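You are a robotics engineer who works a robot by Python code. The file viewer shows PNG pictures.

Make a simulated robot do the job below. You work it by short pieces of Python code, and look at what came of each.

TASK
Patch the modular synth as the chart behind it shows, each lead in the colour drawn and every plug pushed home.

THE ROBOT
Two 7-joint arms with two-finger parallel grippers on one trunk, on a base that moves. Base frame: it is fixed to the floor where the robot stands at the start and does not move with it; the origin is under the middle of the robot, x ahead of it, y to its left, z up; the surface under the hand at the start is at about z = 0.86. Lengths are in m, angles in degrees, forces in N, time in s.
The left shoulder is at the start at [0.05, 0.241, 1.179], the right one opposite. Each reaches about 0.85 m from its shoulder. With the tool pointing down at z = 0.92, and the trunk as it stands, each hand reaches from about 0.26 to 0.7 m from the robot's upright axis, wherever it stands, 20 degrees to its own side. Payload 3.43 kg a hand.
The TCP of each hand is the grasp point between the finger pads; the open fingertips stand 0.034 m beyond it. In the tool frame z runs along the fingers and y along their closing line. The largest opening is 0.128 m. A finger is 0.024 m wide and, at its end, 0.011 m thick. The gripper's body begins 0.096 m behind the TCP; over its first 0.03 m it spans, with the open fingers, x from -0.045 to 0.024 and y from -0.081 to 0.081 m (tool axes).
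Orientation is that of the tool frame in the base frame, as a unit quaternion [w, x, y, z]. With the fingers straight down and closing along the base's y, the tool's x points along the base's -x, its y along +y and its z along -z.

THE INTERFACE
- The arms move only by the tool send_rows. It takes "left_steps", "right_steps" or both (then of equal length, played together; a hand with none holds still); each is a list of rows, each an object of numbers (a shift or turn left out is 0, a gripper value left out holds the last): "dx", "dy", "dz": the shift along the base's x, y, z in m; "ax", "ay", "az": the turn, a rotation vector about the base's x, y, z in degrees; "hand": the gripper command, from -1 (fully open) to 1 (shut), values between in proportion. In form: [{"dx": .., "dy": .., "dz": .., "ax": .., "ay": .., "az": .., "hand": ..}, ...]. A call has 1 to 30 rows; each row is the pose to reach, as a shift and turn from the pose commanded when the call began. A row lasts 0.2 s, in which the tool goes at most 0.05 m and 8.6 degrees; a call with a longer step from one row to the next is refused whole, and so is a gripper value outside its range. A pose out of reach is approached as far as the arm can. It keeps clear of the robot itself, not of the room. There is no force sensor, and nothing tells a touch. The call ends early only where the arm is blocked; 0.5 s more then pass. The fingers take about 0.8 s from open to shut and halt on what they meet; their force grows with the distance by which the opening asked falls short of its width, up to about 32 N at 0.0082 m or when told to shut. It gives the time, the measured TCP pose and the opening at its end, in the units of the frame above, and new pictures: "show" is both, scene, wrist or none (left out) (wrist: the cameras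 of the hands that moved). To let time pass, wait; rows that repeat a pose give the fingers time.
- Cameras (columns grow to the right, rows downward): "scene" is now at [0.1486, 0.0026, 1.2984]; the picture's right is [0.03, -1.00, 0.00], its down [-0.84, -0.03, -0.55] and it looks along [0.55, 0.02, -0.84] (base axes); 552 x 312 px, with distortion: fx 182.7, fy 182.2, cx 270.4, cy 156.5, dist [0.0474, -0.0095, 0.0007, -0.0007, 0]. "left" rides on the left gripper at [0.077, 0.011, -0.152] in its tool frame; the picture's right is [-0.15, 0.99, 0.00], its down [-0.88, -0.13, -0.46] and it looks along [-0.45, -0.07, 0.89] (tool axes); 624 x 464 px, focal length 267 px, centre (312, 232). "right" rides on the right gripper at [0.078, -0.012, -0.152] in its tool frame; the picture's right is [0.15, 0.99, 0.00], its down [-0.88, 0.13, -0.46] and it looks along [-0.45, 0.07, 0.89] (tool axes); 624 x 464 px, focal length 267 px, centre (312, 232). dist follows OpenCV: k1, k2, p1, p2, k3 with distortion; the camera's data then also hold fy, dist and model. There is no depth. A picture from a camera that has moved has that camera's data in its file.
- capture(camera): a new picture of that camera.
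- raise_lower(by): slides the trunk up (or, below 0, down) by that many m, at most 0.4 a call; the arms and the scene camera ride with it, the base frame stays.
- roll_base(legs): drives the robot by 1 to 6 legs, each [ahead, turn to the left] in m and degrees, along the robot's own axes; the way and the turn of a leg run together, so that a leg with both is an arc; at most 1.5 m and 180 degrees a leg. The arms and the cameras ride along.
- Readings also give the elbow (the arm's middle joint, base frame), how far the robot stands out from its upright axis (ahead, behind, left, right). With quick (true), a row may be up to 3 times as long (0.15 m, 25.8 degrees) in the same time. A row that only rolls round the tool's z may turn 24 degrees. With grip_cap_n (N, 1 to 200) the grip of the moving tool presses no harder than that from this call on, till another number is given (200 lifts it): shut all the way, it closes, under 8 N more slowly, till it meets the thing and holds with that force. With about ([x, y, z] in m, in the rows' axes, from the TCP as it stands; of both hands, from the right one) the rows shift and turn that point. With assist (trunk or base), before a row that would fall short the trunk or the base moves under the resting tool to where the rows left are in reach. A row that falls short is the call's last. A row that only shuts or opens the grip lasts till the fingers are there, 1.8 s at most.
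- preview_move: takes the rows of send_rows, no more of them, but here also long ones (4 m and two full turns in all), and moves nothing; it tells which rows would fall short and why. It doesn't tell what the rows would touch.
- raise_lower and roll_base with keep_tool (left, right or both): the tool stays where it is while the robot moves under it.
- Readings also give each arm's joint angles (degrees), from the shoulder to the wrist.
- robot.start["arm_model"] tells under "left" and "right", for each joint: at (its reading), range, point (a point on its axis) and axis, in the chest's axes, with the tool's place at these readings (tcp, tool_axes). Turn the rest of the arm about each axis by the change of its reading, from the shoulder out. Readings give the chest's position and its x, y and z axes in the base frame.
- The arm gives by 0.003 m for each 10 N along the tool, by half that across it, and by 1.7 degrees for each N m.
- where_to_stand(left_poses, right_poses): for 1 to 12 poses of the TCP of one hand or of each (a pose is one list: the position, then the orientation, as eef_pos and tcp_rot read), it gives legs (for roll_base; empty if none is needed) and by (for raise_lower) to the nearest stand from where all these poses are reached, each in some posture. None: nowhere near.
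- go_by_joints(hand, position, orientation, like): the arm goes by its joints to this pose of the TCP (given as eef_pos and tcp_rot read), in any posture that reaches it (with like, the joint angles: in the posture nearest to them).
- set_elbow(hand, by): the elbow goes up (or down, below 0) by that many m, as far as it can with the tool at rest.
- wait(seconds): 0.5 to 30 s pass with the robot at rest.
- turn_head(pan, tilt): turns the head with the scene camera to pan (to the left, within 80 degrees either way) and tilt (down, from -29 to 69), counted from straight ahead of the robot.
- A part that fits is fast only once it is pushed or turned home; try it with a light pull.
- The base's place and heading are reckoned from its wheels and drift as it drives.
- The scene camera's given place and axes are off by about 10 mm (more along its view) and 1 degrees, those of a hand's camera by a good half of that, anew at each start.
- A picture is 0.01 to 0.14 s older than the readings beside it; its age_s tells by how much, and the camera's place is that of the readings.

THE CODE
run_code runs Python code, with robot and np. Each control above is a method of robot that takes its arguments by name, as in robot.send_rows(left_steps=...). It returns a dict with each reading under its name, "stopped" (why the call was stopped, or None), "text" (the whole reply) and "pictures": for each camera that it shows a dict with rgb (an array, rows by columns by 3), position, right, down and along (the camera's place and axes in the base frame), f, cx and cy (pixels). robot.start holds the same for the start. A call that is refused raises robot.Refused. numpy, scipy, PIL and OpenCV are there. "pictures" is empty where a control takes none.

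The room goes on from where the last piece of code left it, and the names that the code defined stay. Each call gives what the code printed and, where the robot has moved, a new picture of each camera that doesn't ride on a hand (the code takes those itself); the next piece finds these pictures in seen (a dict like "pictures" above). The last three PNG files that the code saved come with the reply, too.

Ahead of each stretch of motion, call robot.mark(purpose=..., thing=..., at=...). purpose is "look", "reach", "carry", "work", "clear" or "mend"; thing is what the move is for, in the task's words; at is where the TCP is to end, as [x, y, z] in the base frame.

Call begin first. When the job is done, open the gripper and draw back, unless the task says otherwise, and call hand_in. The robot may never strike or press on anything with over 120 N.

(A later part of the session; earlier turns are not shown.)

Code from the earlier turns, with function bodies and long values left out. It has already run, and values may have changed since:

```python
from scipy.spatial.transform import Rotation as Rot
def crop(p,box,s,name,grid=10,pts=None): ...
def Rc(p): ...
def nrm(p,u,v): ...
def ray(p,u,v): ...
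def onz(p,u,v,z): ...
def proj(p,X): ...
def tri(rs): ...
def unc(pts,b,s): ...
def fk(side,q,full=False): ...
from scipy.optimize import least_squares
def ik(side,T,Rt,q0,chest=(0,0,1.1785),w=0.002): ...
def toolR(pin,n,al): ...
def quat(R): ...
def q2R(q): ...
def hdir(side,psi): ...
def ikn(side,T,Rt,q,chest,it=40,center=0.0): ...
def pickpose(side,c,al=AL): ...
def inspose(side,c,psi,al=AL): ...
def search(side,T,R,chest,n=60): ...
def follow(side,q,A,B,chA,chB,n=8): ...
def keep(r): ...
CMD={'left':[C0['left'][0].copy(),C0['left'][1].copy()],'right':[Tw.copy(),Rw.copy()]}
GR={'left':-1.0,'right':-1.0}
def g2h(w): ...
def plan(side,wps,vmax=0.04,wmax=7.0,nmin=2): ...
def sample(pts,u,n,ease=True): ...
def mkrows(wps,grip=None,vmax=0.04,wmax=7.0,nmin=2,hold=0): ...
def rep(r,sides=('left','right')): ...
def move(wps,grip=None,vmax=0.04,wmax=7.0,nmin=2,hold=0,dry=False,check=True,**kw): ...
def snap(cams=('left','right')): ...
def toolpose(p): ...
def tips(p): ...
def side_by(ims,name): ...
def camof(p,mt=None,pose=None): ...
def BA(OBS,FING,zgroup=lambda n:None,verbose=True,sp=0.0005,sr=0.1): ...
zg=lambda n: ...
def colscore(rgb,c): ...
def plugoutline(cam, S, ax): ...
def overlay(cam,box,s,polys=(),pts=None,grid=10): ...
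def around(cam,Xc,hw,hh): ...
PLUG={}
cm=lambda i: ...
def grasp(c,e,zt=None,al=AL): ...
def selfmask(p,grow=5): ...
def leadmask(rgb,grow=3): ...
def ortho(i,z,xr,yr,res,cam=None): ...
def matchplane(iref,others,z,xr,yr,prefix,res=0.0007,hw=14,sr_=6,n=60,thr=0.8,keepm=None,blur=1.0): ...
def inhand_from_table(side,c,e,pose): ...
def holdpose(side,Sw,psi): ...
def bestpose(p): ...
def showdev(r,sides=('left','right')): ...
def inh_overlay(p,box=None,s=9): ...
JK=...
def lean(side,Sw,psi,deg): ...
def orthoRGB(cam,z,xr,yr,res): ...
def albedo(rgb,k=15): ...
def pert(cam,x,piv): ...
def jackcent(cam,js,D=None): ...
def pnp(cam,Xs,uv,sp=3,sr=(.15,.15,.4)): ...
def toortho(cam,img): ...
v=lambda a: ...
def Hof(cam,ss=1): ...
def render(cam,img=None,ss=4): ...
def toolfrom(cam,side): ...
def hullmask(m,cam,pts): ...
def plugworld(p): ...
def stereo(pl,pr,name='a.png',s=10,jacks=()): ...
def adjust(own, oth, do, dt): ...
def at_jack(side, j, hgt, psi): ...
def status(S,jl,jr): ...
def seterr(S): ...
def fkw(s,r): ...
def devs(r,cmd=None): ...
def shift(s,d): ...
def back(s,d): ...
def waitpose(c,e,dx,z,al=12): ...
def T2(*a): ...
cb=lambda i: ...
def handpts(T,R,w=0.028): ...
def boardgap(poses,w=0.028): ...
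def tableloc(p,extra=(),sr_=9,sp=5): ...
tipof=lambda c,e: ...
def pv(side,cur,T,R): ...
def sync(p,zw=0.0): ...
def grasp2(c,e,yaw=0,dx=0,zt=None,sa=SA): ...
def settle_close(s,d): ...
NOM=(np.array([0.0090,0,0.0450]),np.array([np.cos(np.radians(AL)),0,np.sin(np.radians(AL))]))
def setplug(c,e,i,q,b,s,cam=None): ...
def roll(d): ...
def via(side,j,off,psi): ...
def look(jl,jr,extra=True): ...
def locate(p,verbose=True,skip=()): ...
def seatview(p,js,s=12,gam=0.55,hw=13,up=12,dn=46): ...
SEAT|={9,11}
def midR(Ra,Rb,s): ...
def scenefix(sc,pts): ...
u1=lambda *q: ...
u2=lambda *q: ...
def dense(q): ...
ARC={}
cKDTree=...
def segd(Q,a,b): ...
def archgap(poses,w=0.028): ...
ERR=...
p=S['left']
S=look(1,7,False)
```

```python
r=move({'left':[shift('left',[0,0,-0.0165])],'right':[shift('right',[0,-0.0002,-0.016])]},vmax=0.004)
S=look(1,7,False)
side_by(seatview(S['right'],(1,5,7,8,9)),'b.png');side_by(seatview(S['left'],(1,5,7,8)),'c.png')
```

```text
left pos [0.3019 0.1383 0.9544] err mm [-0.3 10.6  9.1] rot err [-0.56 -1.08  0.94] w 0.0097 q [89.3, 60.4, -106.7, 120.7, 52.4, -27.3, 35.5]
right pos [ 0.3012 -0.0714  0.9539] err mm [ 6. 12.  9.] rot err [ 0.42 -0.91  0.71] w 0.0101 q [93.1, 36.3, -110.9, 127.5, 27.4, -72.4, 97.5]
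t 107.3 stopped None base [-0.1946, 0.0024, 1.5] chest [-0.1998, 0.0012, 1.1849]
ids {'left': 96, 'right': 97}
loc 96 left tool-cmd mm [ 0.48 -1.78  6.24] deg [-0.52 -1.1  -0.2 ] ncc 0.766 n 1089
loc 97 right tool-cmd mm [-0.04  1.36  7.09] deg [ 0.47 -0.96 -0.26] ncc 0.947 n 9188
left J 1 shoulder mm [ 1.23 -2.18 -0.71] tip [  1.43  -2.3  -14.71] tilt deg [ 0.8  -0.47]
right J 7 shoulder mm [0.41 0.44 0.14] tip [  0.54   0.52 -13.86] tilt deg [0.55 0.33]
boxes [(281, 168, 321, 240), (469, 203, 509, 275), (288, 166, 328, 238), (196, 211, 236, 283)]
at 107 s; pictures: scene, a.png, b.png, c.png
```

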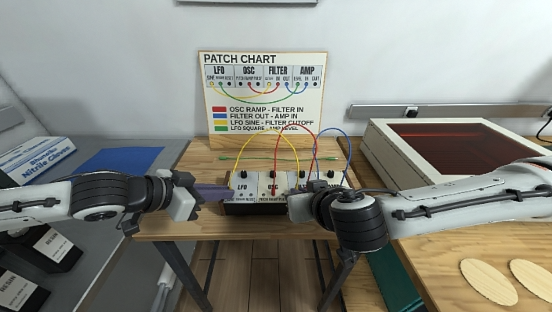

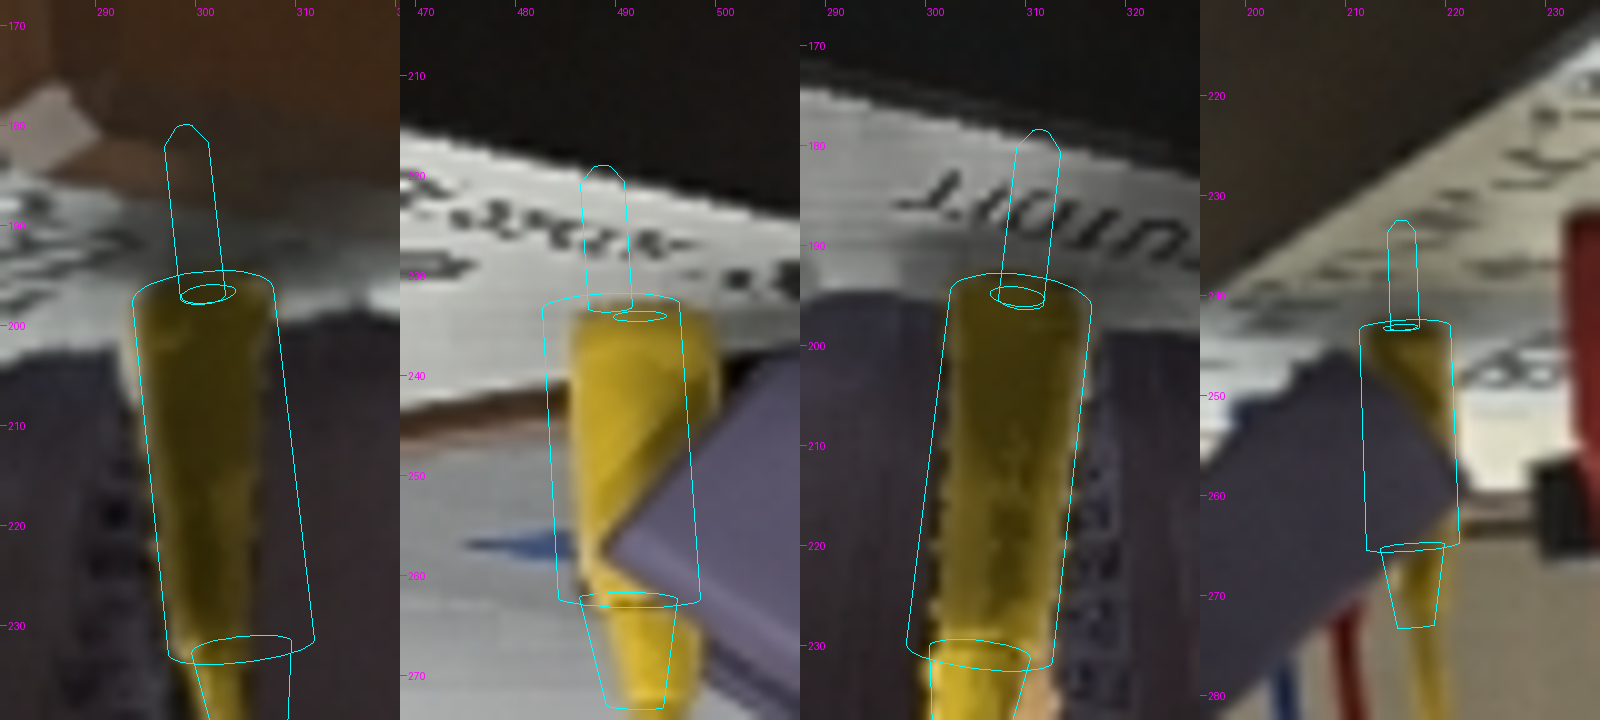

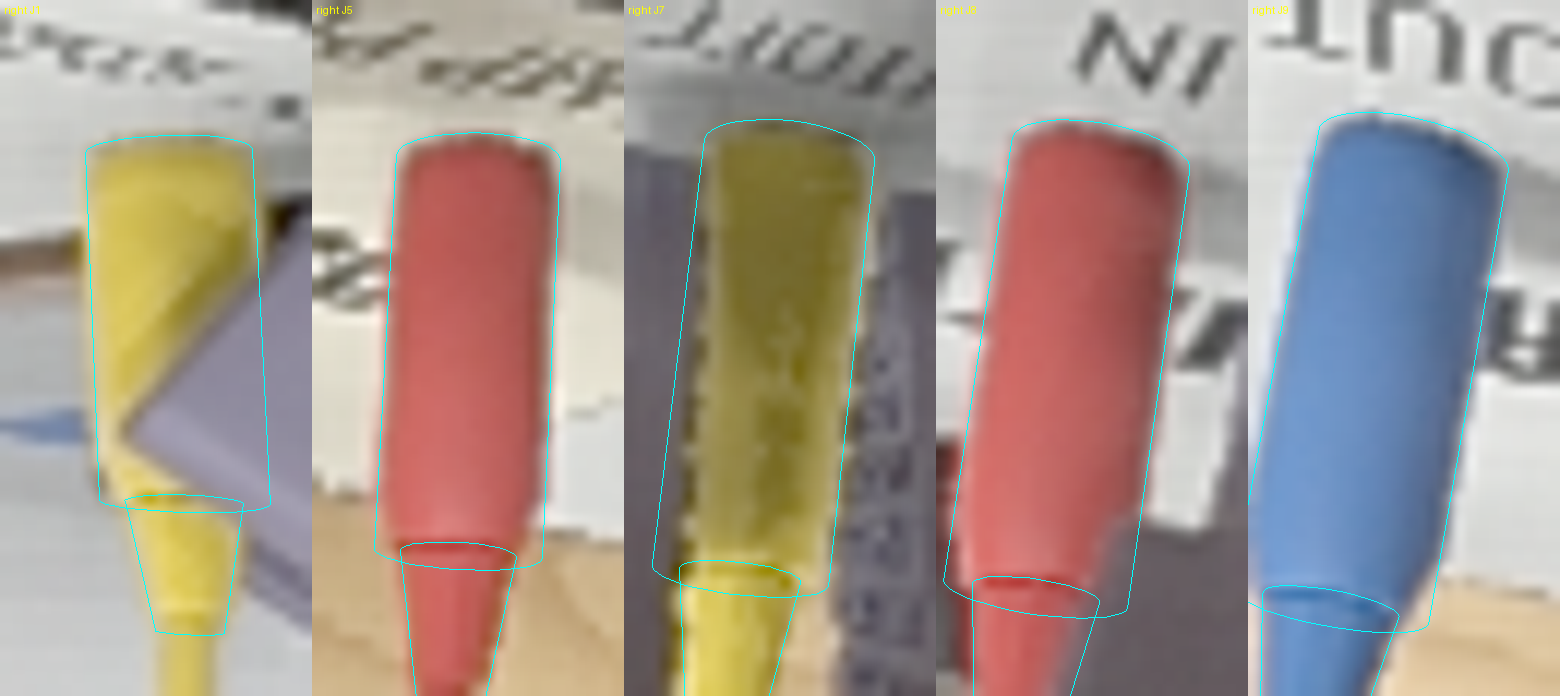

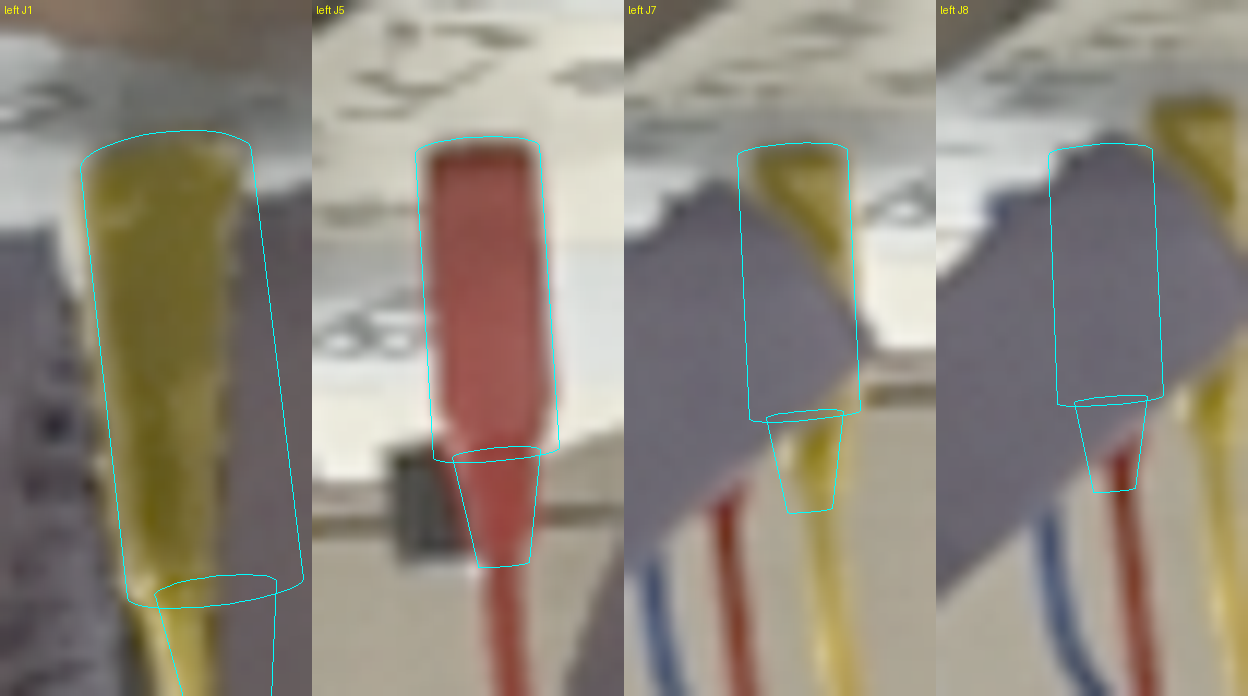

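```python
Sp=S
r=move({'left':[shift('left',[0,0,0.0094])],'right':[shift('right',[0,0,0.0091])]},vmax=0.004)
S=look(1,7,False)
side_by(seatview(Sp['right'],(1,))+seatview(S['right'],(1,))+seatview(Sp['right'],(7,))+seatview(S['right'],(7,))+seatview(S['left'],(1,)),'b.png')
```

```text
left pos [0.302  0.1382 0.954 ] err mm [-0.2 10.5 -0.7] rot err [-0.11  0.01  0.97] w 0.0097 q [89.9, 59.9, -107.2, 120.3, 54.2, -27.9, 34.6]
right pos [ 0.3006 -0.0716  0.9538] err mm [ 5.4 11.8 -0.2] rot err [0.16 0.2  1.03] w 0.0101 q [93.6, 36.1, -111.2, 127.1, 28.7, -71.6, 97.0]
t 108.2 stopped None base [-0.1946, 0.0024, 1.5] chest [-0.1997, 0.0009, 1.1897]
ids {'left': 98, 'right': 99}
loc 98 left tool-cmd mm [ 0.89 -1.44 -2.49] deg [-0.07 -0.   -0.31] ncc 0.778 n 1086
loc 99 right tool-cmd mm [ 0.74  1.43 -1.33] deg [ 0.19  0.17 -0.01] ncc 0.957 n 9739
left J 1 shoulder mm [ 0.91 -1.59 -0.59] tip [  0.84  -1.59 -14.59] tilt deg [-0.3  -0.02]
right J 7 shoulder mm [0.46 0.46 0.24] tip [  0.32   0.47 -13.76] tilt deg [-0.58  0.05]
boxes [(281, 168, 321, 240), (469, 204, 509, 276), (288, 166, 328, 238), (196, 213, 236, 285)]
at 108 s; pictures: scene, a.png, b.png
```

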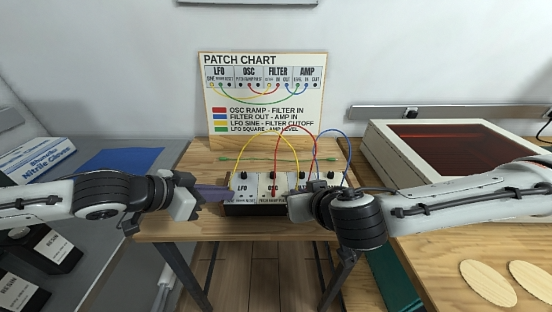

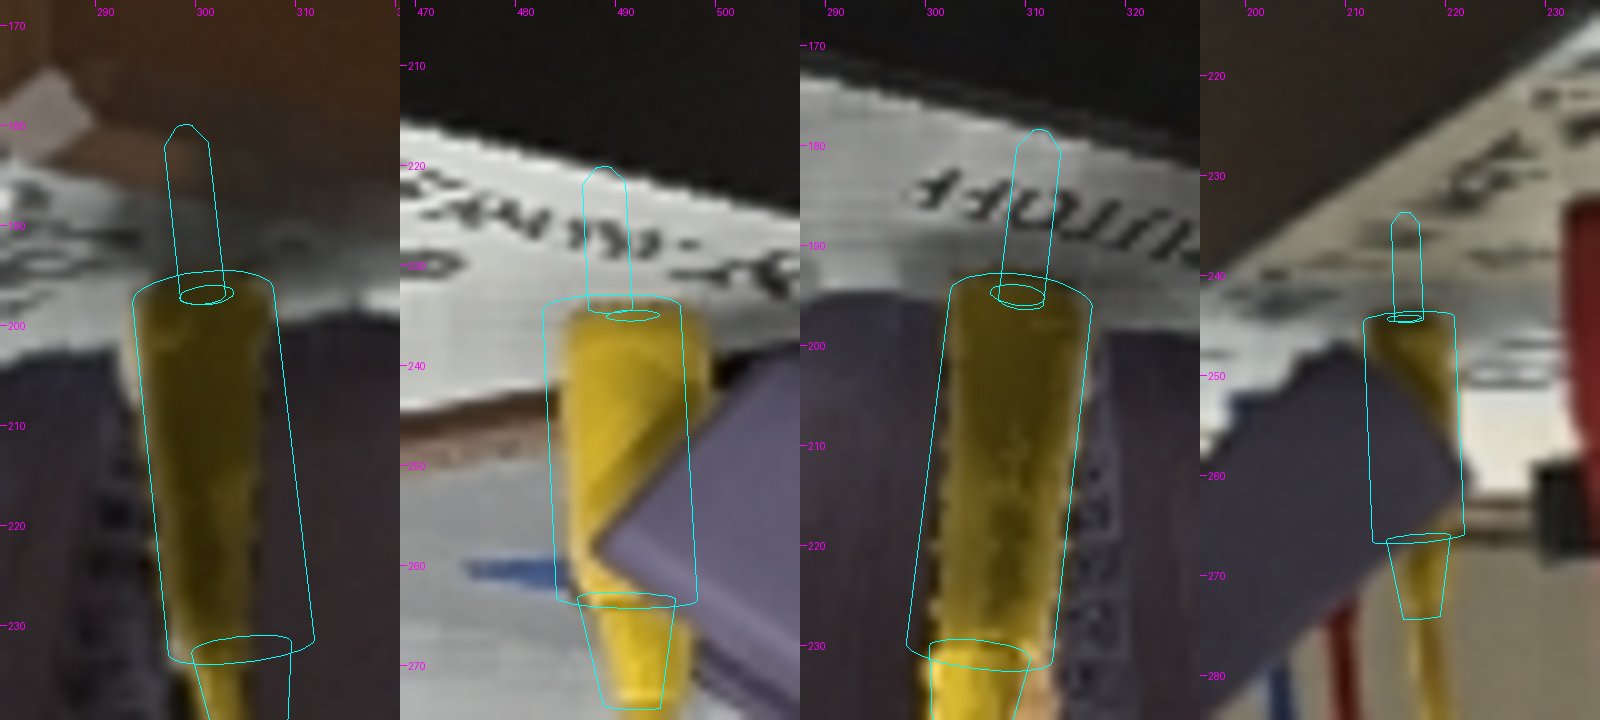

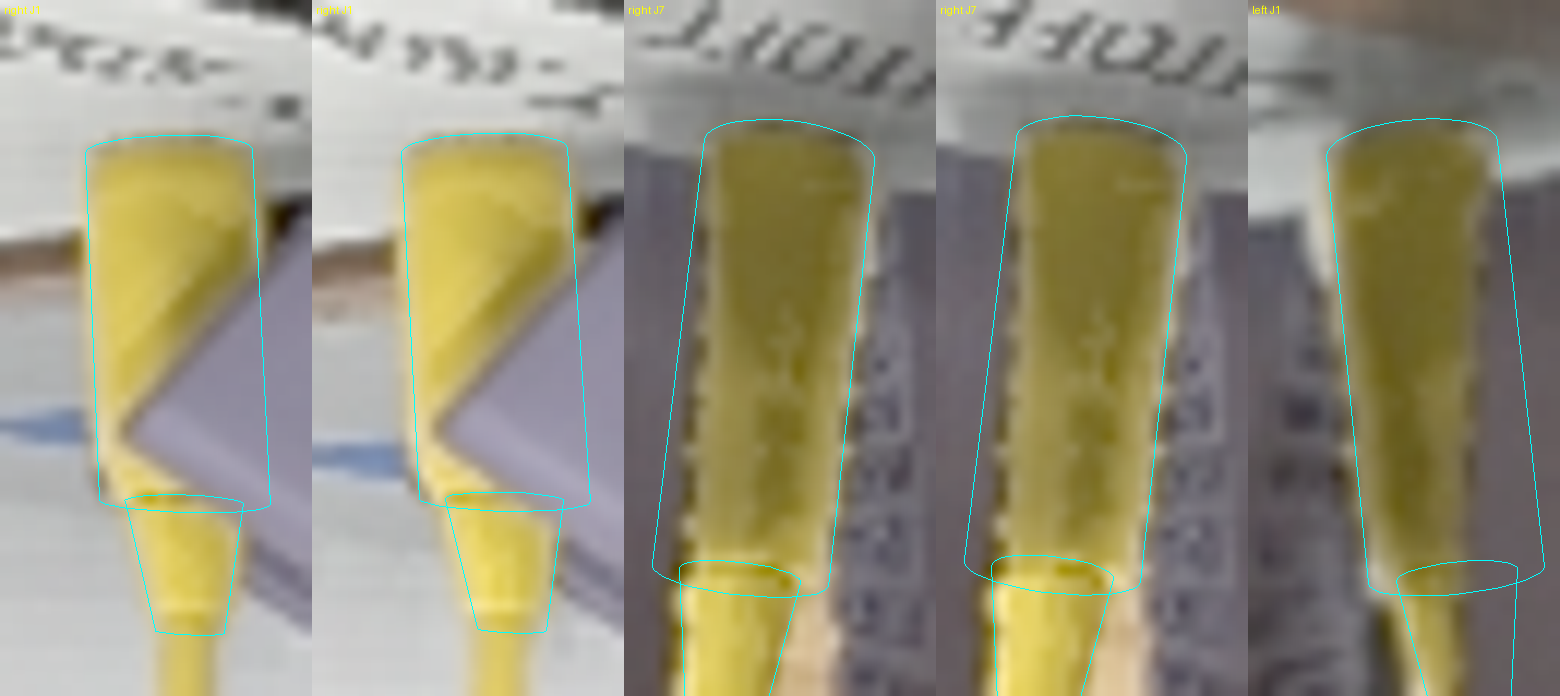

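```python
robot.mark(purpose='clear',thing='yellow plugs',at=(CMD['right'][0]-0.045*CMD['right'][1][:,2]).tolist())
r=keep(robot.send_rows(left_steps=[{'hand':g2h(0.02)}],right_steps=[{'hand':g2h(0.017)}]));print(r['left_grip_width'],r['right_grip_width'],r['time'])
SEAT|={1,7};INH={'left':None,'right':None}
t=np.linspace(0,1,15);ARC['yellow']=np.outer((1+np.cos(np.pi*t))/2,JK[1])+np.outer((1-np.cos(np.pi*t))/2,JK[7])+np.outer(np.sin(np.pi*t),[.02,0,.14])+[0,0,.04]
WL=(np.array([0.35,0.225,1.01]),toolR(PLUG['green','L'][1],[0,0,-1],16));WR=(np.array([0.345,-0.295,1.05]),toolR(PLUG['green','R'][1],[0,0,-1],10))
bl=back('left',0.045);br=back('right',0.045)
wl=[back('left',0.02),bl,WL];wr=[back('right',0.02),br,(np.array([0.262,-0.23,1.03]),midR(br[1],WR[1],0.5)),WR]
rows,sm=mkrows({'left':wl,'right':wr},None,0.035,7)
print(robot.preview_move(left_steps=rows['left'],right_steps=rows['right'])['text'])
print([archgap([q],.02) for q in sm['left']],[archgap([q],.017) for q in sm['right']],sep='\n')
print('rolling',[archgap([(F[0]+[d,0,0],F[1]) for d in np.linspace(0,.21,15)]) for F in(WL,WR)])
for b in sm['right']:
    B=np.vstack(handpts(*b,0.02));q=B[(B[:,1]<-.365)&(B[:,2]<1.03)&(B[:,0]>.25)]
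    if len(q):print('box',q)
```

```text
0.0195 0.0169 109.2
every row is in reach
[np.float64(7.5), np.float64(30.4), np.float64(38.0), np.float64(45.8), np.float64(53.6), np.float64(61.3), np.float64(68.7), np.float64(75.7), np.float64(82.1), np.float64(88.1), np.float64(93.5), np.float64(98.4), np.float64(102.9), np.float64(100.5), np.float64(92.3), np.float64(86.0), np.float64(82.9)]
[np.float64(5.8), np.float64(23.2), np.float64(26.0), np.float64(32.8), np.float64(44.0), np.float64(43.7), np.float64(37.6), np.float64(40.4), np.float64(47.1), np.float64(52.5), np.float64(56.1), np.float64(58.8), np.float64(61.5), np.float64(64.2), np.float64(65.4), np.float64(65.4), np.float64(65.2)]
rolling [np.float64(82.9), np.float64(63.9)]
at 109 s; pictures: scene
```

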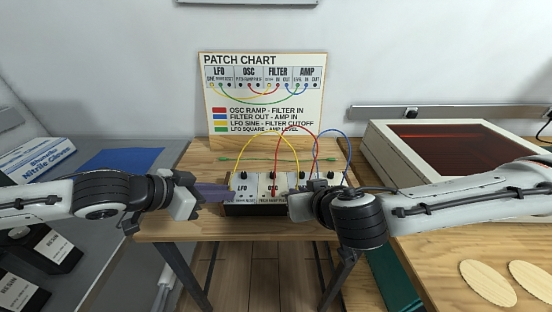

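```python
robot.mark(purpose='reach',thing='green lead',at=(WL[0]+[0.2,0,0]).tolist())
for s in rows:
    for k,rw in enumerate(rows[s]):
        if k>=3: rw['hand']=g2h(0.028)
r=keep(robot.send_rows(left_steps=rows['left'],right_steps=rows['right']))
for s in sm: CMD[s]=[np.array(sm[s][-1][0]),sm[s][-1][1]]
rep(r)
SC1=snap(('scene',))['scene']
crop(SC1,(150,60,410,240),5,'c.png',20)
assert r['stopped'] is None
r=roll(0.205)
S=snap(('left','right','scene'));SC2=S['scene']
side_by([overlay(camof(S['left']),(230,130,400,320),5,plugoutline(camof(S['left']),*PLUG['green','L'])),overlay(camof(S['right']),(220,130,390,320),5,plugoutline(camof(S['right']),*PLUG['green','R']))],'a.png')
crop(SC2,(180,150,430,312),5,'b.png',10)
```

```text
left pos [0.3491 0.2363 1.0116] err mm [-0.9 11.3  1.6] rot err [-0.22 -0.16  1.08] w 0.0279 q [109.9, 24.0, -114.2, 73.9, 100.5, -91.3, -46.6]
right pos [ 0.3554 -0.283   1.0516] err mm [10.4 12.   1.6] rot err [ 0.34 -0.06  0.98] w 0.028 q [114.3, 37.2, -112.5, 75.8, 102.4, -93.6, -54.3]
t 113.2 stopped None base [-0.1946, 0.0024, 1.5] chest [-0.1993, 0.0018, 1.1872]
ids {'scene': 100}
left pos [0.5581 0.2397 1.0108] err mm [-0.6 11.   0.8] rot err [-0.22 -0.16  1.08] w 0.0279 q [109.9, 24.0, -114.2, 73.9, 100.5, -91.3, -46.5]
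right pos [ 0.5649 -0.2796  1.0504] err mm [11.2 11.7  0.4] rot err [ 0.26 -0.16  0.83] w 0.028 q [114.4, 37.2, -112.5, 75.9, 102.4, -93.5, -54.1]
t 115.1 stopped None base [0.0093, 0.0061, 1.6] chest [0.0094, 0.0055, 1.1885]
[0.2087 0.0037 0.    ] [[0.9996, 0.0267, -0.0004], [-0.0267, 0.9996, 0.0], [0.0004, 0.0, 1.0]]
ids {'left': 101, 'right': 102, 'scene': 103}
at 115 s; pictures: scene, c.png, a.png, b.png
```

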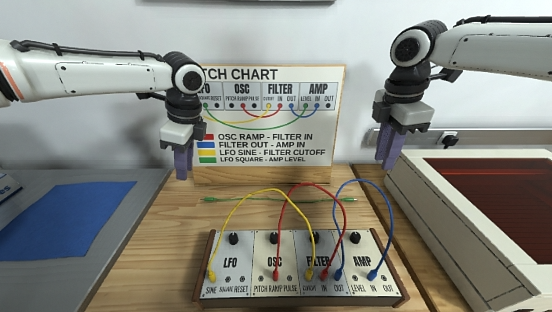

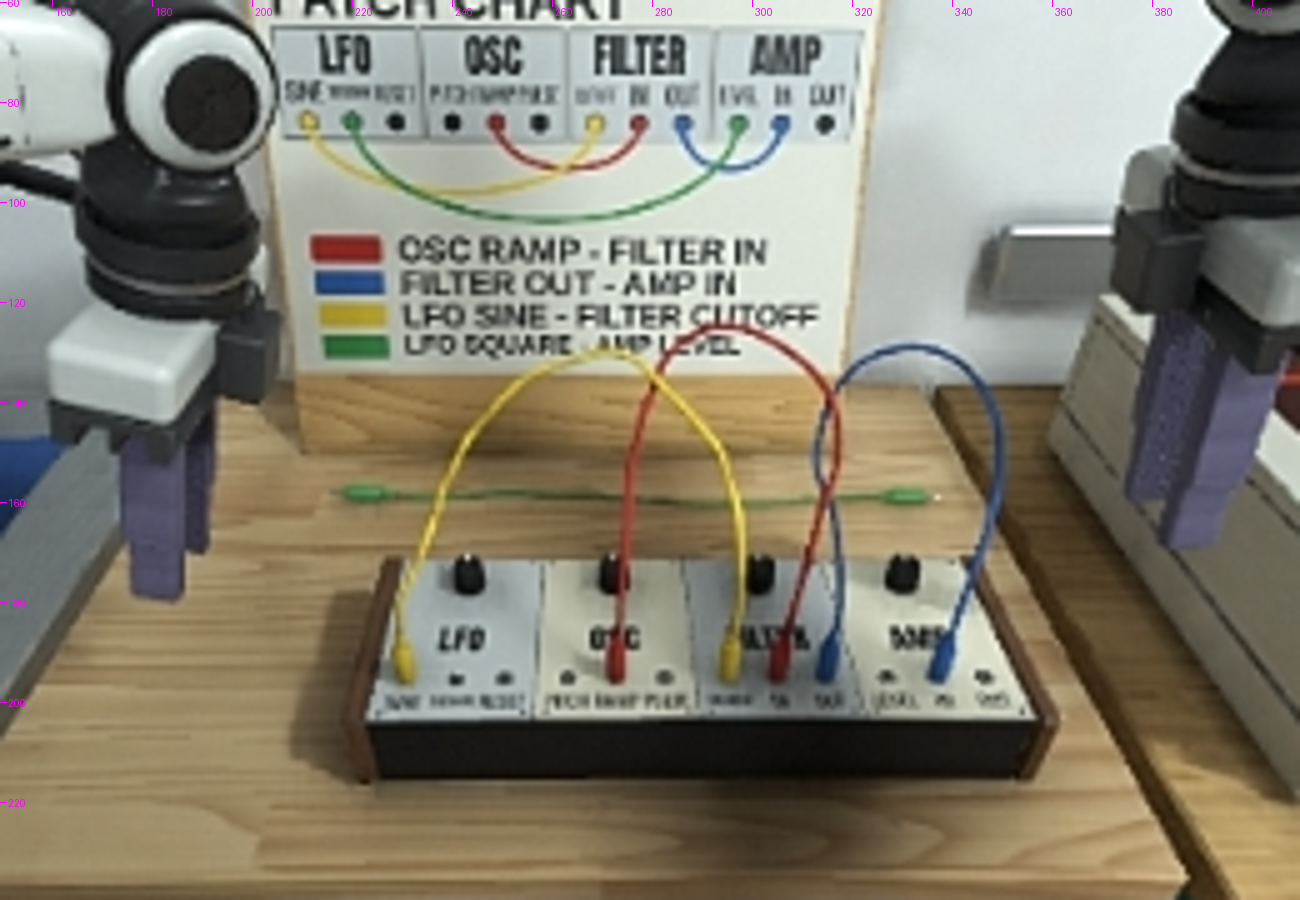

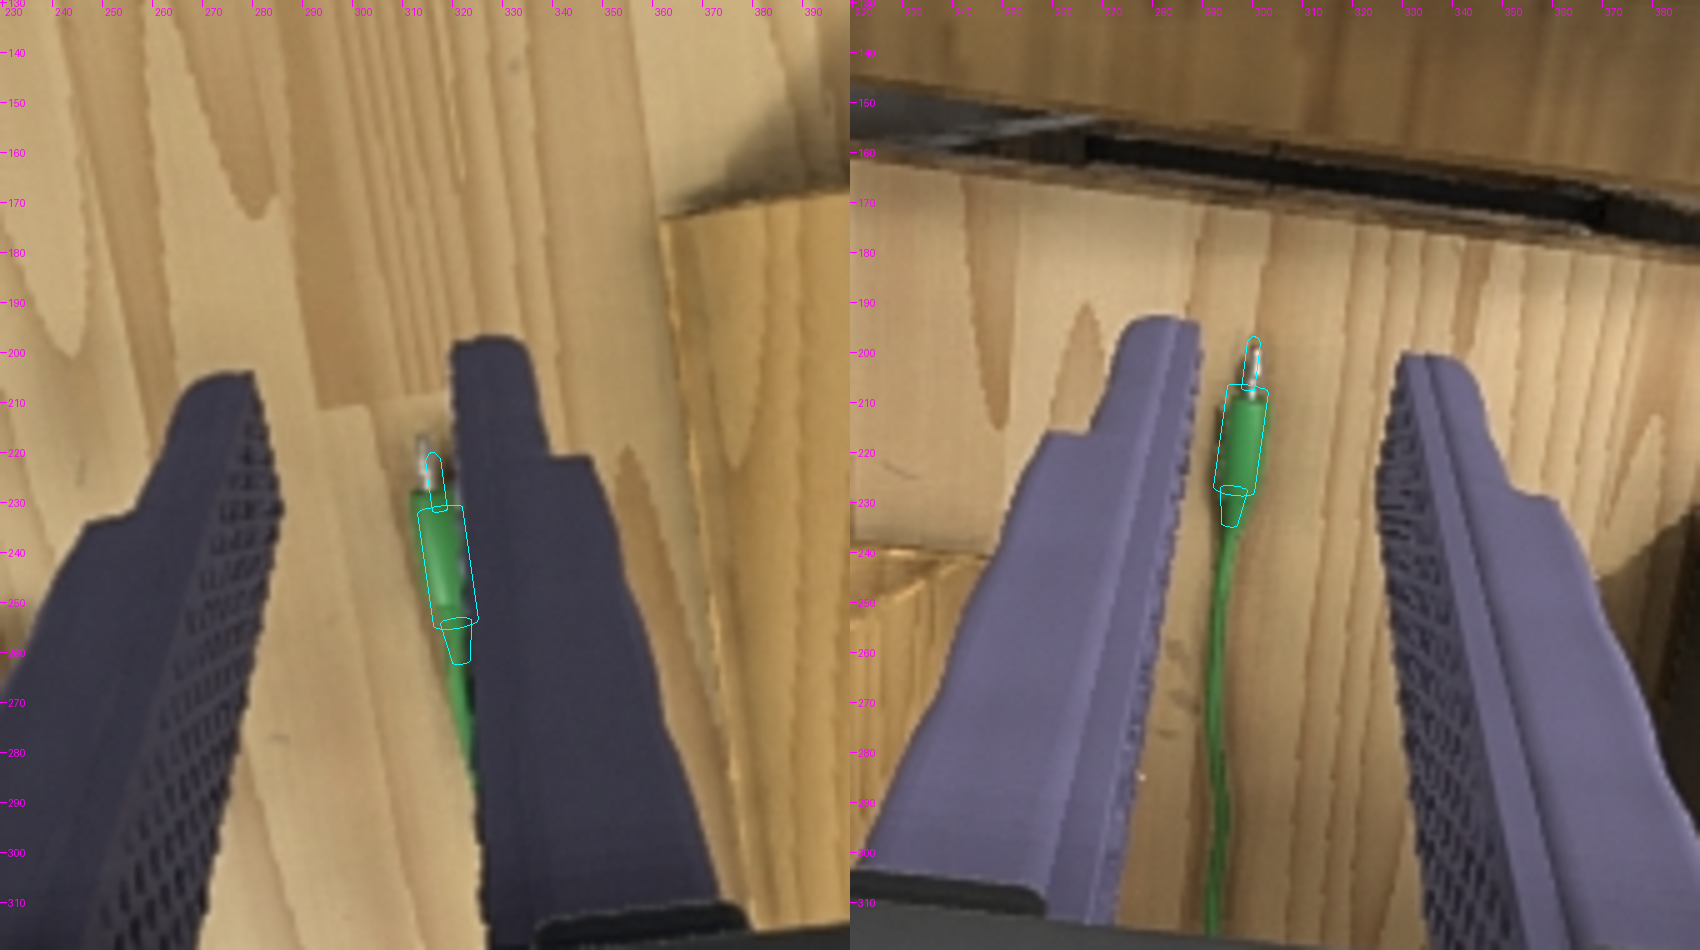

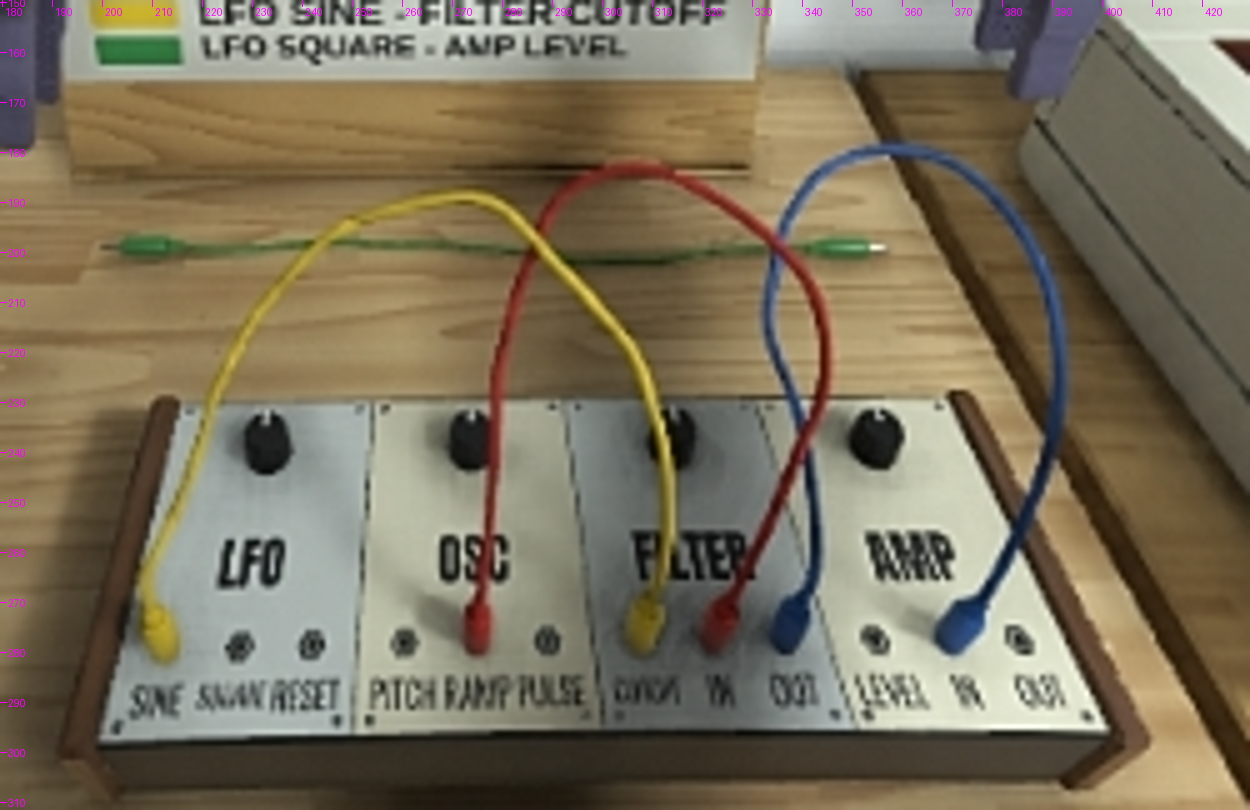

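```python
for s in('left','right'):
    p=S[s];rv=Rot.from_matrix(q2R(p['rd'][s+'_tcp_rot'])@p['cmd'][1].T).as_rotvec();rv[2]=0
    p['pose']=(p['cmd'][0],Rot.from_rotvec(rv).as_matrix()@p['cmd'][1])
tableloc(S['left'],[(tipof('green','L'),unc([(422,435)],(230,130),5)[0])]*2)
tableloc(S['right'],[(tipof('green','R'),unc([(1256-850,343)],(220,130),5)[0])]*2)
u1=lambda *q:unc([q],(150,60),5)[0];u2=lambda *q:unc([q],(180,150),5)[0]
c1=scenefix(SC1,[(JK[2],u1(456,679)),(JK[4],u1(567,678)),(JK[6],u1(665,678)),(JK[12],u1(985,678)),(np.array([.6473,-.2087,.9287]),u1(846,376)),(tipof('green','R'),u1(940,497))])
c2=scenefix(SC2,[(JK[2],u2(239,647)),(JK[4],u2(404,642)),(JK[6],u2(547,640)),(JK[12],u2(1019,639)),(np.array([.6473,-.2087,.9287]),u2(755,80)),(tipof('green','R'),u2(887,247))])
A=dense(unc([(402,630),(405,595),(440,490),(470,430),(530,372),(600,349),(660,388),(720,450),(742,530),(735,625)],(150,60),5));B=dense(unc([(152,600),(152,560),(205,430),(245,330),(345,228),(470,196),(540,245),(630,350),(668,470),(657,590)],(180,150),5))
ta,tb=cKDTree(A),cKDTree(B);P0=ARC['yellow']
def f(x):
    Q=x.reshape(-1,3);L=np.linalg.norm(np.diff(Q,axis=0),axis=1)
    return np.r_[ta.query(proj(c1,Q))[0],tb.query(proj(c2,Q))[0],(L-L.mean())*500,np.diff(Q,2,axis=0).ravel()*60,(Q[[0,-1]]-P0[[0,-1]]).ravel()*500]
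ARC['yellow']=least_squares(f,P0.ravel()).x.reshape(-1,3);print(ARC['yellow'].round(3).tolist())
sync(S['left'],0.3);sync(S['right'],0.3)
T,R=grasp2('green','L',0,zt=0.8582,sa=0.0235)
ch=np.array([0.009,0,1.188]);q,e_,m=ikn('left',T,R,[97,5,-125,65,88,-95,-33],ch);pp=fk('left',q,True)[2]+ch
print('board',boardgap([(T,R)]),'arch',archgap([(T,R)]),'forearm',{k:segd(v,pp[3],pp[5]).round(3) for k,v in ARC.items()})
robot.mark(purpose='reach',thing='green lead, left plug',at=T.tolist())
r=move({'left':[(T+[0,0,0.025],R),(T,R)]},vmax=0.018,wmax=5);devs(r)
Sa=snap(('left',));cam=camof(Sa['left'])
overlay(cam,(255,165,355,265),8,plugoutline(cam,*PLUG['green','L'])).save('a.png')
```

```text
t {101: 12}
t {101: 12}
t {101: 10}
t {101: 12}
tableloc 101 left n 24 med res 0.12 tool-cmd [ 0.86 -4.24  0.77] [-0.06 -0.01 -0.32] sd [0.63 1.14 0.79]
t {}
t {}
t {}
t {}
tableloc 102 right n 2 med res 0.0 tool-cmd [ 0.01 -2.23 -0.08] [-0.02 -0.    0.  ] sd [1.31 1.31 2.  ]
[  0.3 -10.  -11.5  -0.2   0.4  -1.4] 1.4
[ -0.3 -10.7 -11.8  -0.2   0.4  -2. ] 0.6
[[0.323, 0.107, 0.956], [0.326, 0.101, 0.983], [0.328, 0.093, 1.01], [0.332, 0.082, 1.036], [0.348, 0.071, 1.056], [0.368, 0.058, 1.07], [0.384, 0.038, 1.082], [0.394, 0.012, 1.091], [0.394, -0.017, 1.086], [0.384, -0.038, 1.072], [0.37, -0.058, 1.056], [0.356, -0.072, 1.035], [0.34, -0.078, 1.012], [0.329, -0.079, 0.985], [0.324, -0.077, 0.957]]
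board [np.float64(31.4), np.float64(41.6)] arch 117.8 forearm {'red': np.float64(0.163), 'blue': np.float64(0.204), 'yellow': np.float64(0.119)}
left pos [0.5605 0.1815 0.8945] err mm [-0.9 15.8  2.7] rot err [-0.23  0.02  1.28] w 0.0282 q [93.4, -3.5, -125.5, 52.6, 90.8, -95.8, -37.7]
t 117.2 stopped None base [0.0098, 0.0061, 1.6] chest [0.0091, 0.0046, 1.1872]
   left FK+chest-CMD [ 3.1 -0.1  0.6] eef-CMD [-0.9 15.8  2.7] deg [-0.24  0.12 -0.13] [0.0091, 0.0046, 1.1872] [-0.36, 0.041]
   right FK+chest-CMD [ 1.4 -0.3  1.7] eef-CMD [10.9 14.1  1.9] deg [ 0.35 -0.25 -0.62] [0.0091, 0.0046, 1.1872] [-0.36, 0.041]
ids {'left': 104}
at 117 s; pictures: scene, a.png
```

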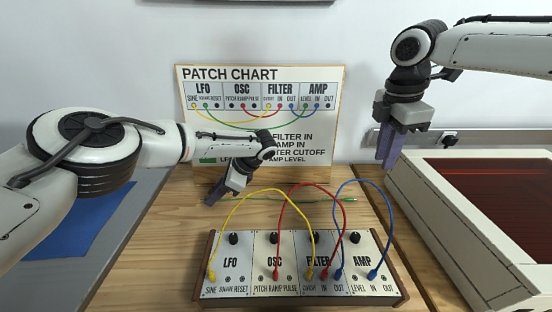

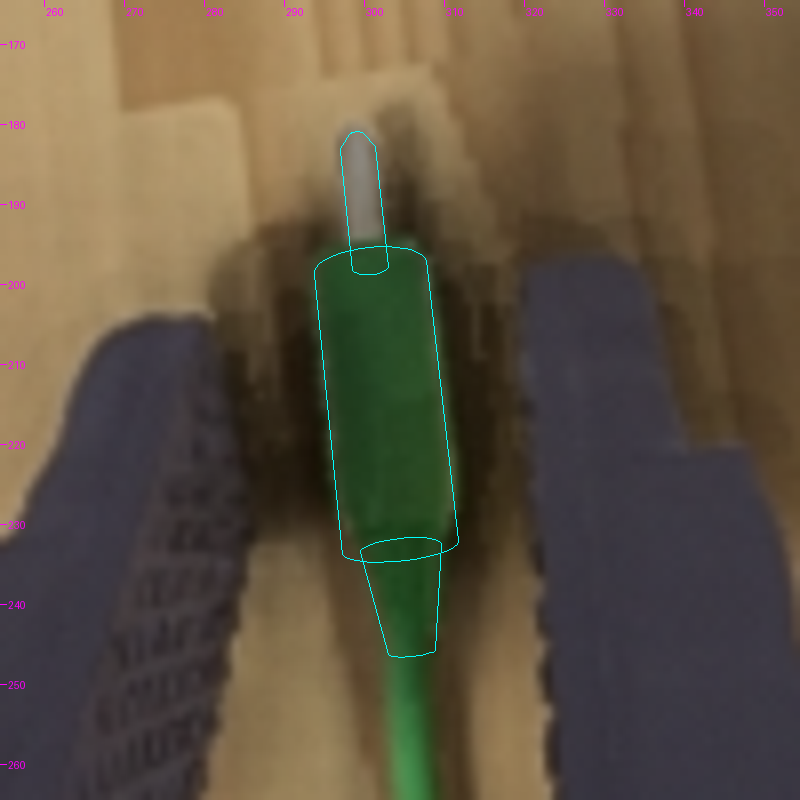

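```python
r=keep(robot.send_rows(left_steps=[{'hand':1.0}]));GR['left']=1.0;rep(r,['left'])
assert 0.0085<r['left_grip_width']<0.0115
INH['left']=(NOM[0]+0.0014*NOM[1],NOM[1].copy())
Sb=snap(('left',));inh_overlay(Sb['left']).save('b.png')
T0,R0=CMD['left'];TL,RL=holdpose('left',[0.555,0.095,0.965],58)
TR,RR=grasp2('green','R',0)
wl=[(T0+[-0.002,-0.006,0.03],R0),(TL,RL)];wr=[(TR+[0,0,0.06],RR)]
sm=move({'left':wl,'right':wr},dry=True,vmax=0.025,wmax=6);print('gap',boardgap(sm['left'],0.011),boardgap(sm['right']),'arch',archgap(sm['left']),archgap(sm['right']),archgap([(TR,RR)]))
assert archgap(sm['right'])>15 and archgap(sm['left'])>15 and min(boardgap(sm['left'],0.011))>10
robot.mark(purpose='carry',thing='green lead, left plug',at=TL.tolist())
r=move({'left':wl,'right':wr},vmax=0.025,wmax=6);devs(r)
S=snap(('left','right'));cam=tableloc(S['right'])
overlay(cam,(240,130,420,300),7,plugoutline(cam,*PLUG['green','R'])).save('a.png')
```

```text
left pos [0.5604 0.179  0.8939] err mm [-1.  13.3  2.1] rot err [ 0.05 -0.32  1.5 ] w 0.0102 q [93.5, -3.5, -125.5, 53.0, 90.7, -95.9, -37.1]
t 117.9 stopped None base [0.0098, 0.0061, 1.6] chest [0.0094, 0.0046, 1.1871]
ids {'left': 105}
19 rows; every row is in reach
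gap [np.float64(36.1), np.float64(54.6)] [np.float64(46.9), np.float64(59.9)] arch 102.1 55.6 67.3
left pos [0.5397 0.1341 1.0018] err mm [-0.1 14.8 -0.4] rot err [-0.25 -0.14  1.29] w 0.0102 q [92.0, 56.9, -99.1, 108.4, 98.4, -32.9, -12.4]
right pos [ 0.5654 -0.2164  0.9548] err mm [ 6.8 15.6  2.2] rot err [ 0.38 -0.58  1.29] w 0.028 q [102.8, 11.2, -123.5, 68.7, 89.8, -98.2, -36.7]
t 122.6 stopped None base [0.0098, 0.0062, 1.6] chest [0.0099, 0.0041, 1.1882]
   left FK+chest-CMD [ 2.1  0.  -0.5] eef-CMD [-0.1 14.8 -0.4] deg [-0.3  -0.04 -0.23] [0.0099, 0.0041, 1.1882] [-0.36, 0.041]
   right FK+chest-CMD [ 0.8 -0.8  2. ] eef-CMD [ 6.8 15.6  2.2] deg [ 0.48 -0.58 -0.36] [0.0099, 0.0041, 1.1882] [-0.36, 0.041]
ids {'left': 106, 'right': 107}
t {}
t {}
code44:13: RuntimeWarning: Mean of empty slice.
  Xs=np.array(Xs);uv=np.array(uv);c0=camof(p);piv=Xs.mean(0)
numpy/_core/_methods.py:144: RuntimeWarning: invalid value encountered in scalar divide
  ret = ret.dtype.type(ret / rcount)
Traceback (most recent call last):
  File "code86", line 13, in <module>
    S=snap(('left','right'));cam=tableloc(S['right'])
                                 ~~~~~~~~^^^^^^^^^^^^
  File "code44", line 15, in tableloc
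    s=least_squares(f,np.zeros(6),loss='soft_l1');cam=pert(c0,s.x,c0['position']);ps[i]=toolfrom(cam,side)
  File "code44", line 14, in <lambda>
    f=lambda x:np.r_[(proj(pert(c0,x,c0['position']),Xs)-uv).ravel()/.3,x/np.r_[sp,sp,2,.2,.2,.5]]
                      ~~~~^^^^^^^^^^^^^^^^^^^^^^^^^^^^^^
  File "code3", line 17, in proj
    q=(np.atleast_2d(X)-p['position'])@Rc(p)
       ~~~~~~~~~~~~~~~~^~~~~~~~~~~~~~
ValueError: operands could not be broadcast together with shapes (1,0) (3,)
at 123 s; pictures: scene, b.png
```

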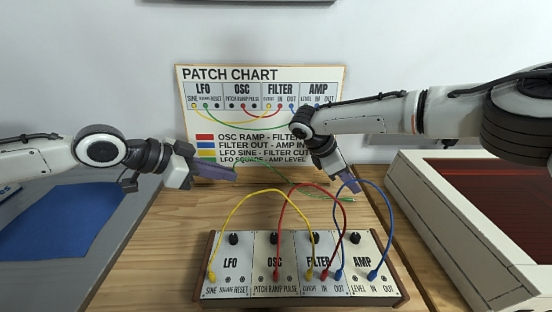

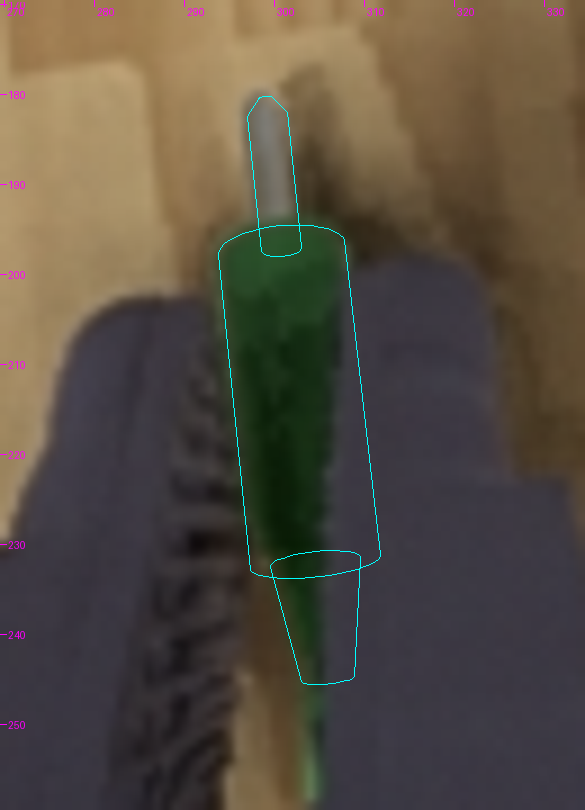

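```python
p=S['right'];rv=Rot.from_matrix(q2R(p['rd']['right_tcp_rot'])@p['cmd'][1].T).as_rotvec();rv[2]=0
p['pose']=(p['cmd'][0]+[0,0,0.0005],Rot.from_rotvec(rv).as_matrix()@p['cmd'][1]);cam=camof(p)
overlay(cam,(240,130,420,300),7,plugoutline(cam,*PLUG['green','R'])).save('a.png')
```

```text
at 123 s; pictures: a.png
```

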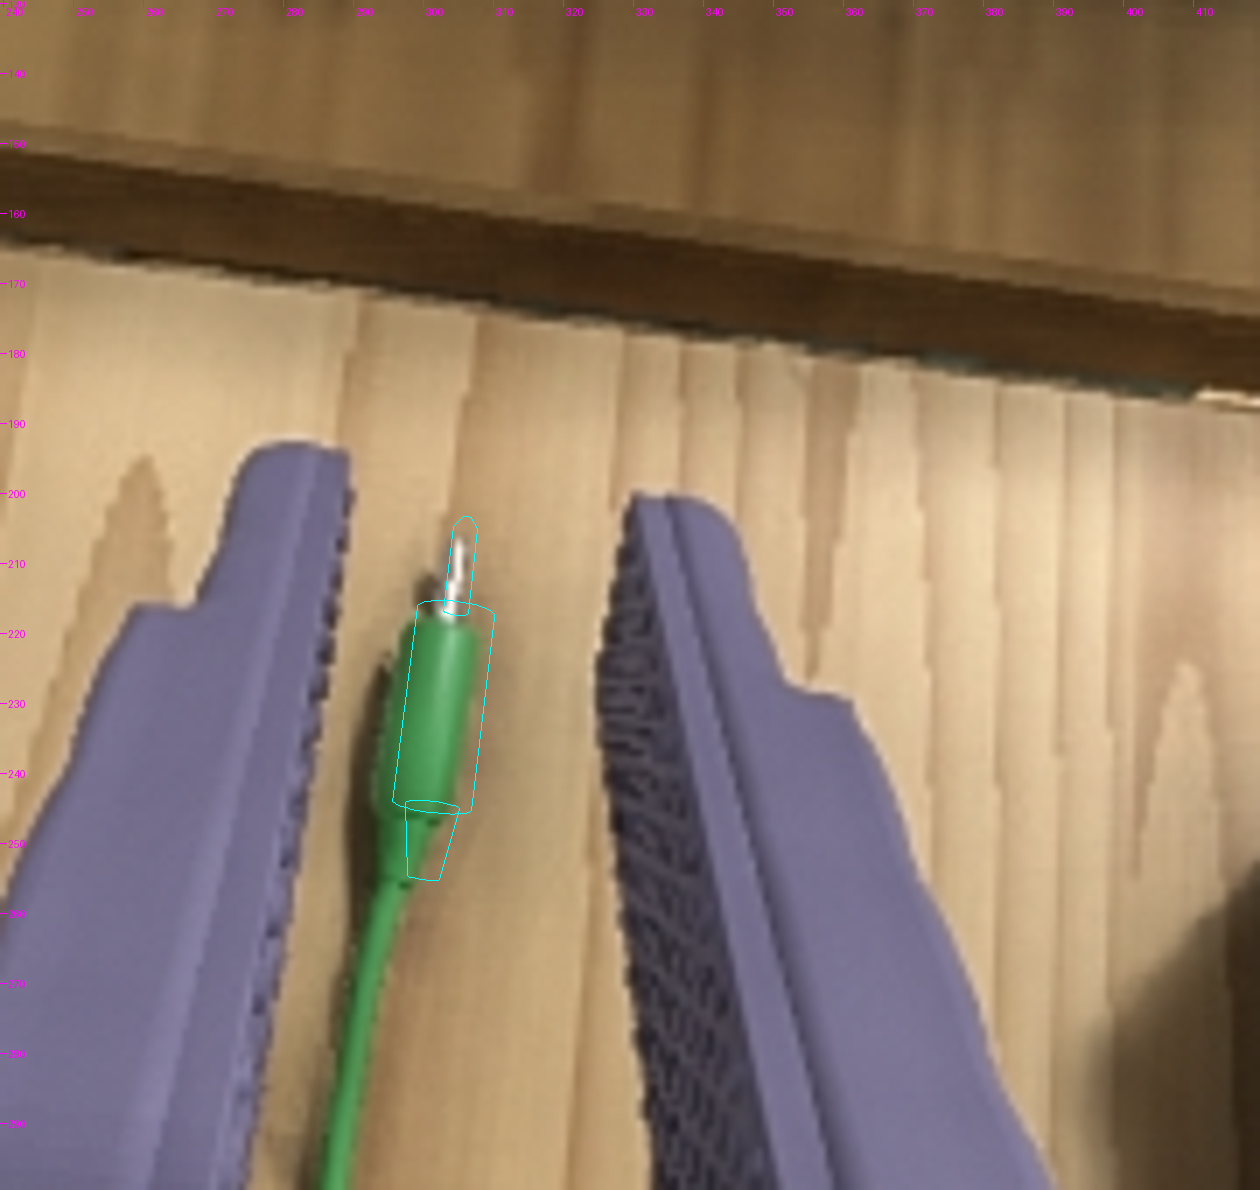

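```python
setplug('green','R',107,[(459,534),(445,619),(411,816),(397,884)],(240,130),7,cam)
T,R=grasp2('green','R',0,zt=0.8580,sa=0.0232);print(archgap([(T,R)]),boardgap([(T,R)]))
robot.mark(purpose='reach',thing='green lead, right plug',at=T.tolist())
r=move({'right':[(T+[0,0,0.02],R),(T,R)]},vmax=0.016);devs(r)
Sa=snap(('right',));cam=camof(Sa['right'])
overlay(cam,(255,160,365,270),8,plugoutline(cam,*PLUG['green','R'])).save('a.png')
```

```text
green R (array([ 0.5597, -0.2648,  0.864 ]), array([-0.0652, -0.9979,  0.    ])) [-0.  12.7 41.3 50.8] [ 0.1 -0.  -0.2  0.1]
74.1 [np.float64(23.1), np.float64(40.6)]
right pos [ 0.5687 -0.2133  0.8948] err mm [ 6.7 15.6  3.2] rot err [ 0.45 -0.29  1.08] w 0.028 q [95.4, 7.3, -125.7, 60.3, 89.4, -94.7, -35.3]
t 124.1 stopped None base [0.0098, 0.0062, 1.6] chest [0.0107, 0.0046, 1.1875]
   left FK+chest-CMD [2.7 0.8 0.7] eef-CMD [-0.2 14.8 -0.3] deg [-0.28 -0.12 -0.26] [0.0107, 0.0046, 1.1875] [-0.36, 0.041]
   right FK+chest-CMD [1.9 0.4 3.7] eef-CMD [ 6.7 15.6  3.2] deg [ 0.5  -0.43 -0.38] [0.0107, 0.0046, 1.1875] [-0.36, 0.041]
ids {'right': 108}
at 124 s; pictures: scene, a.png
```

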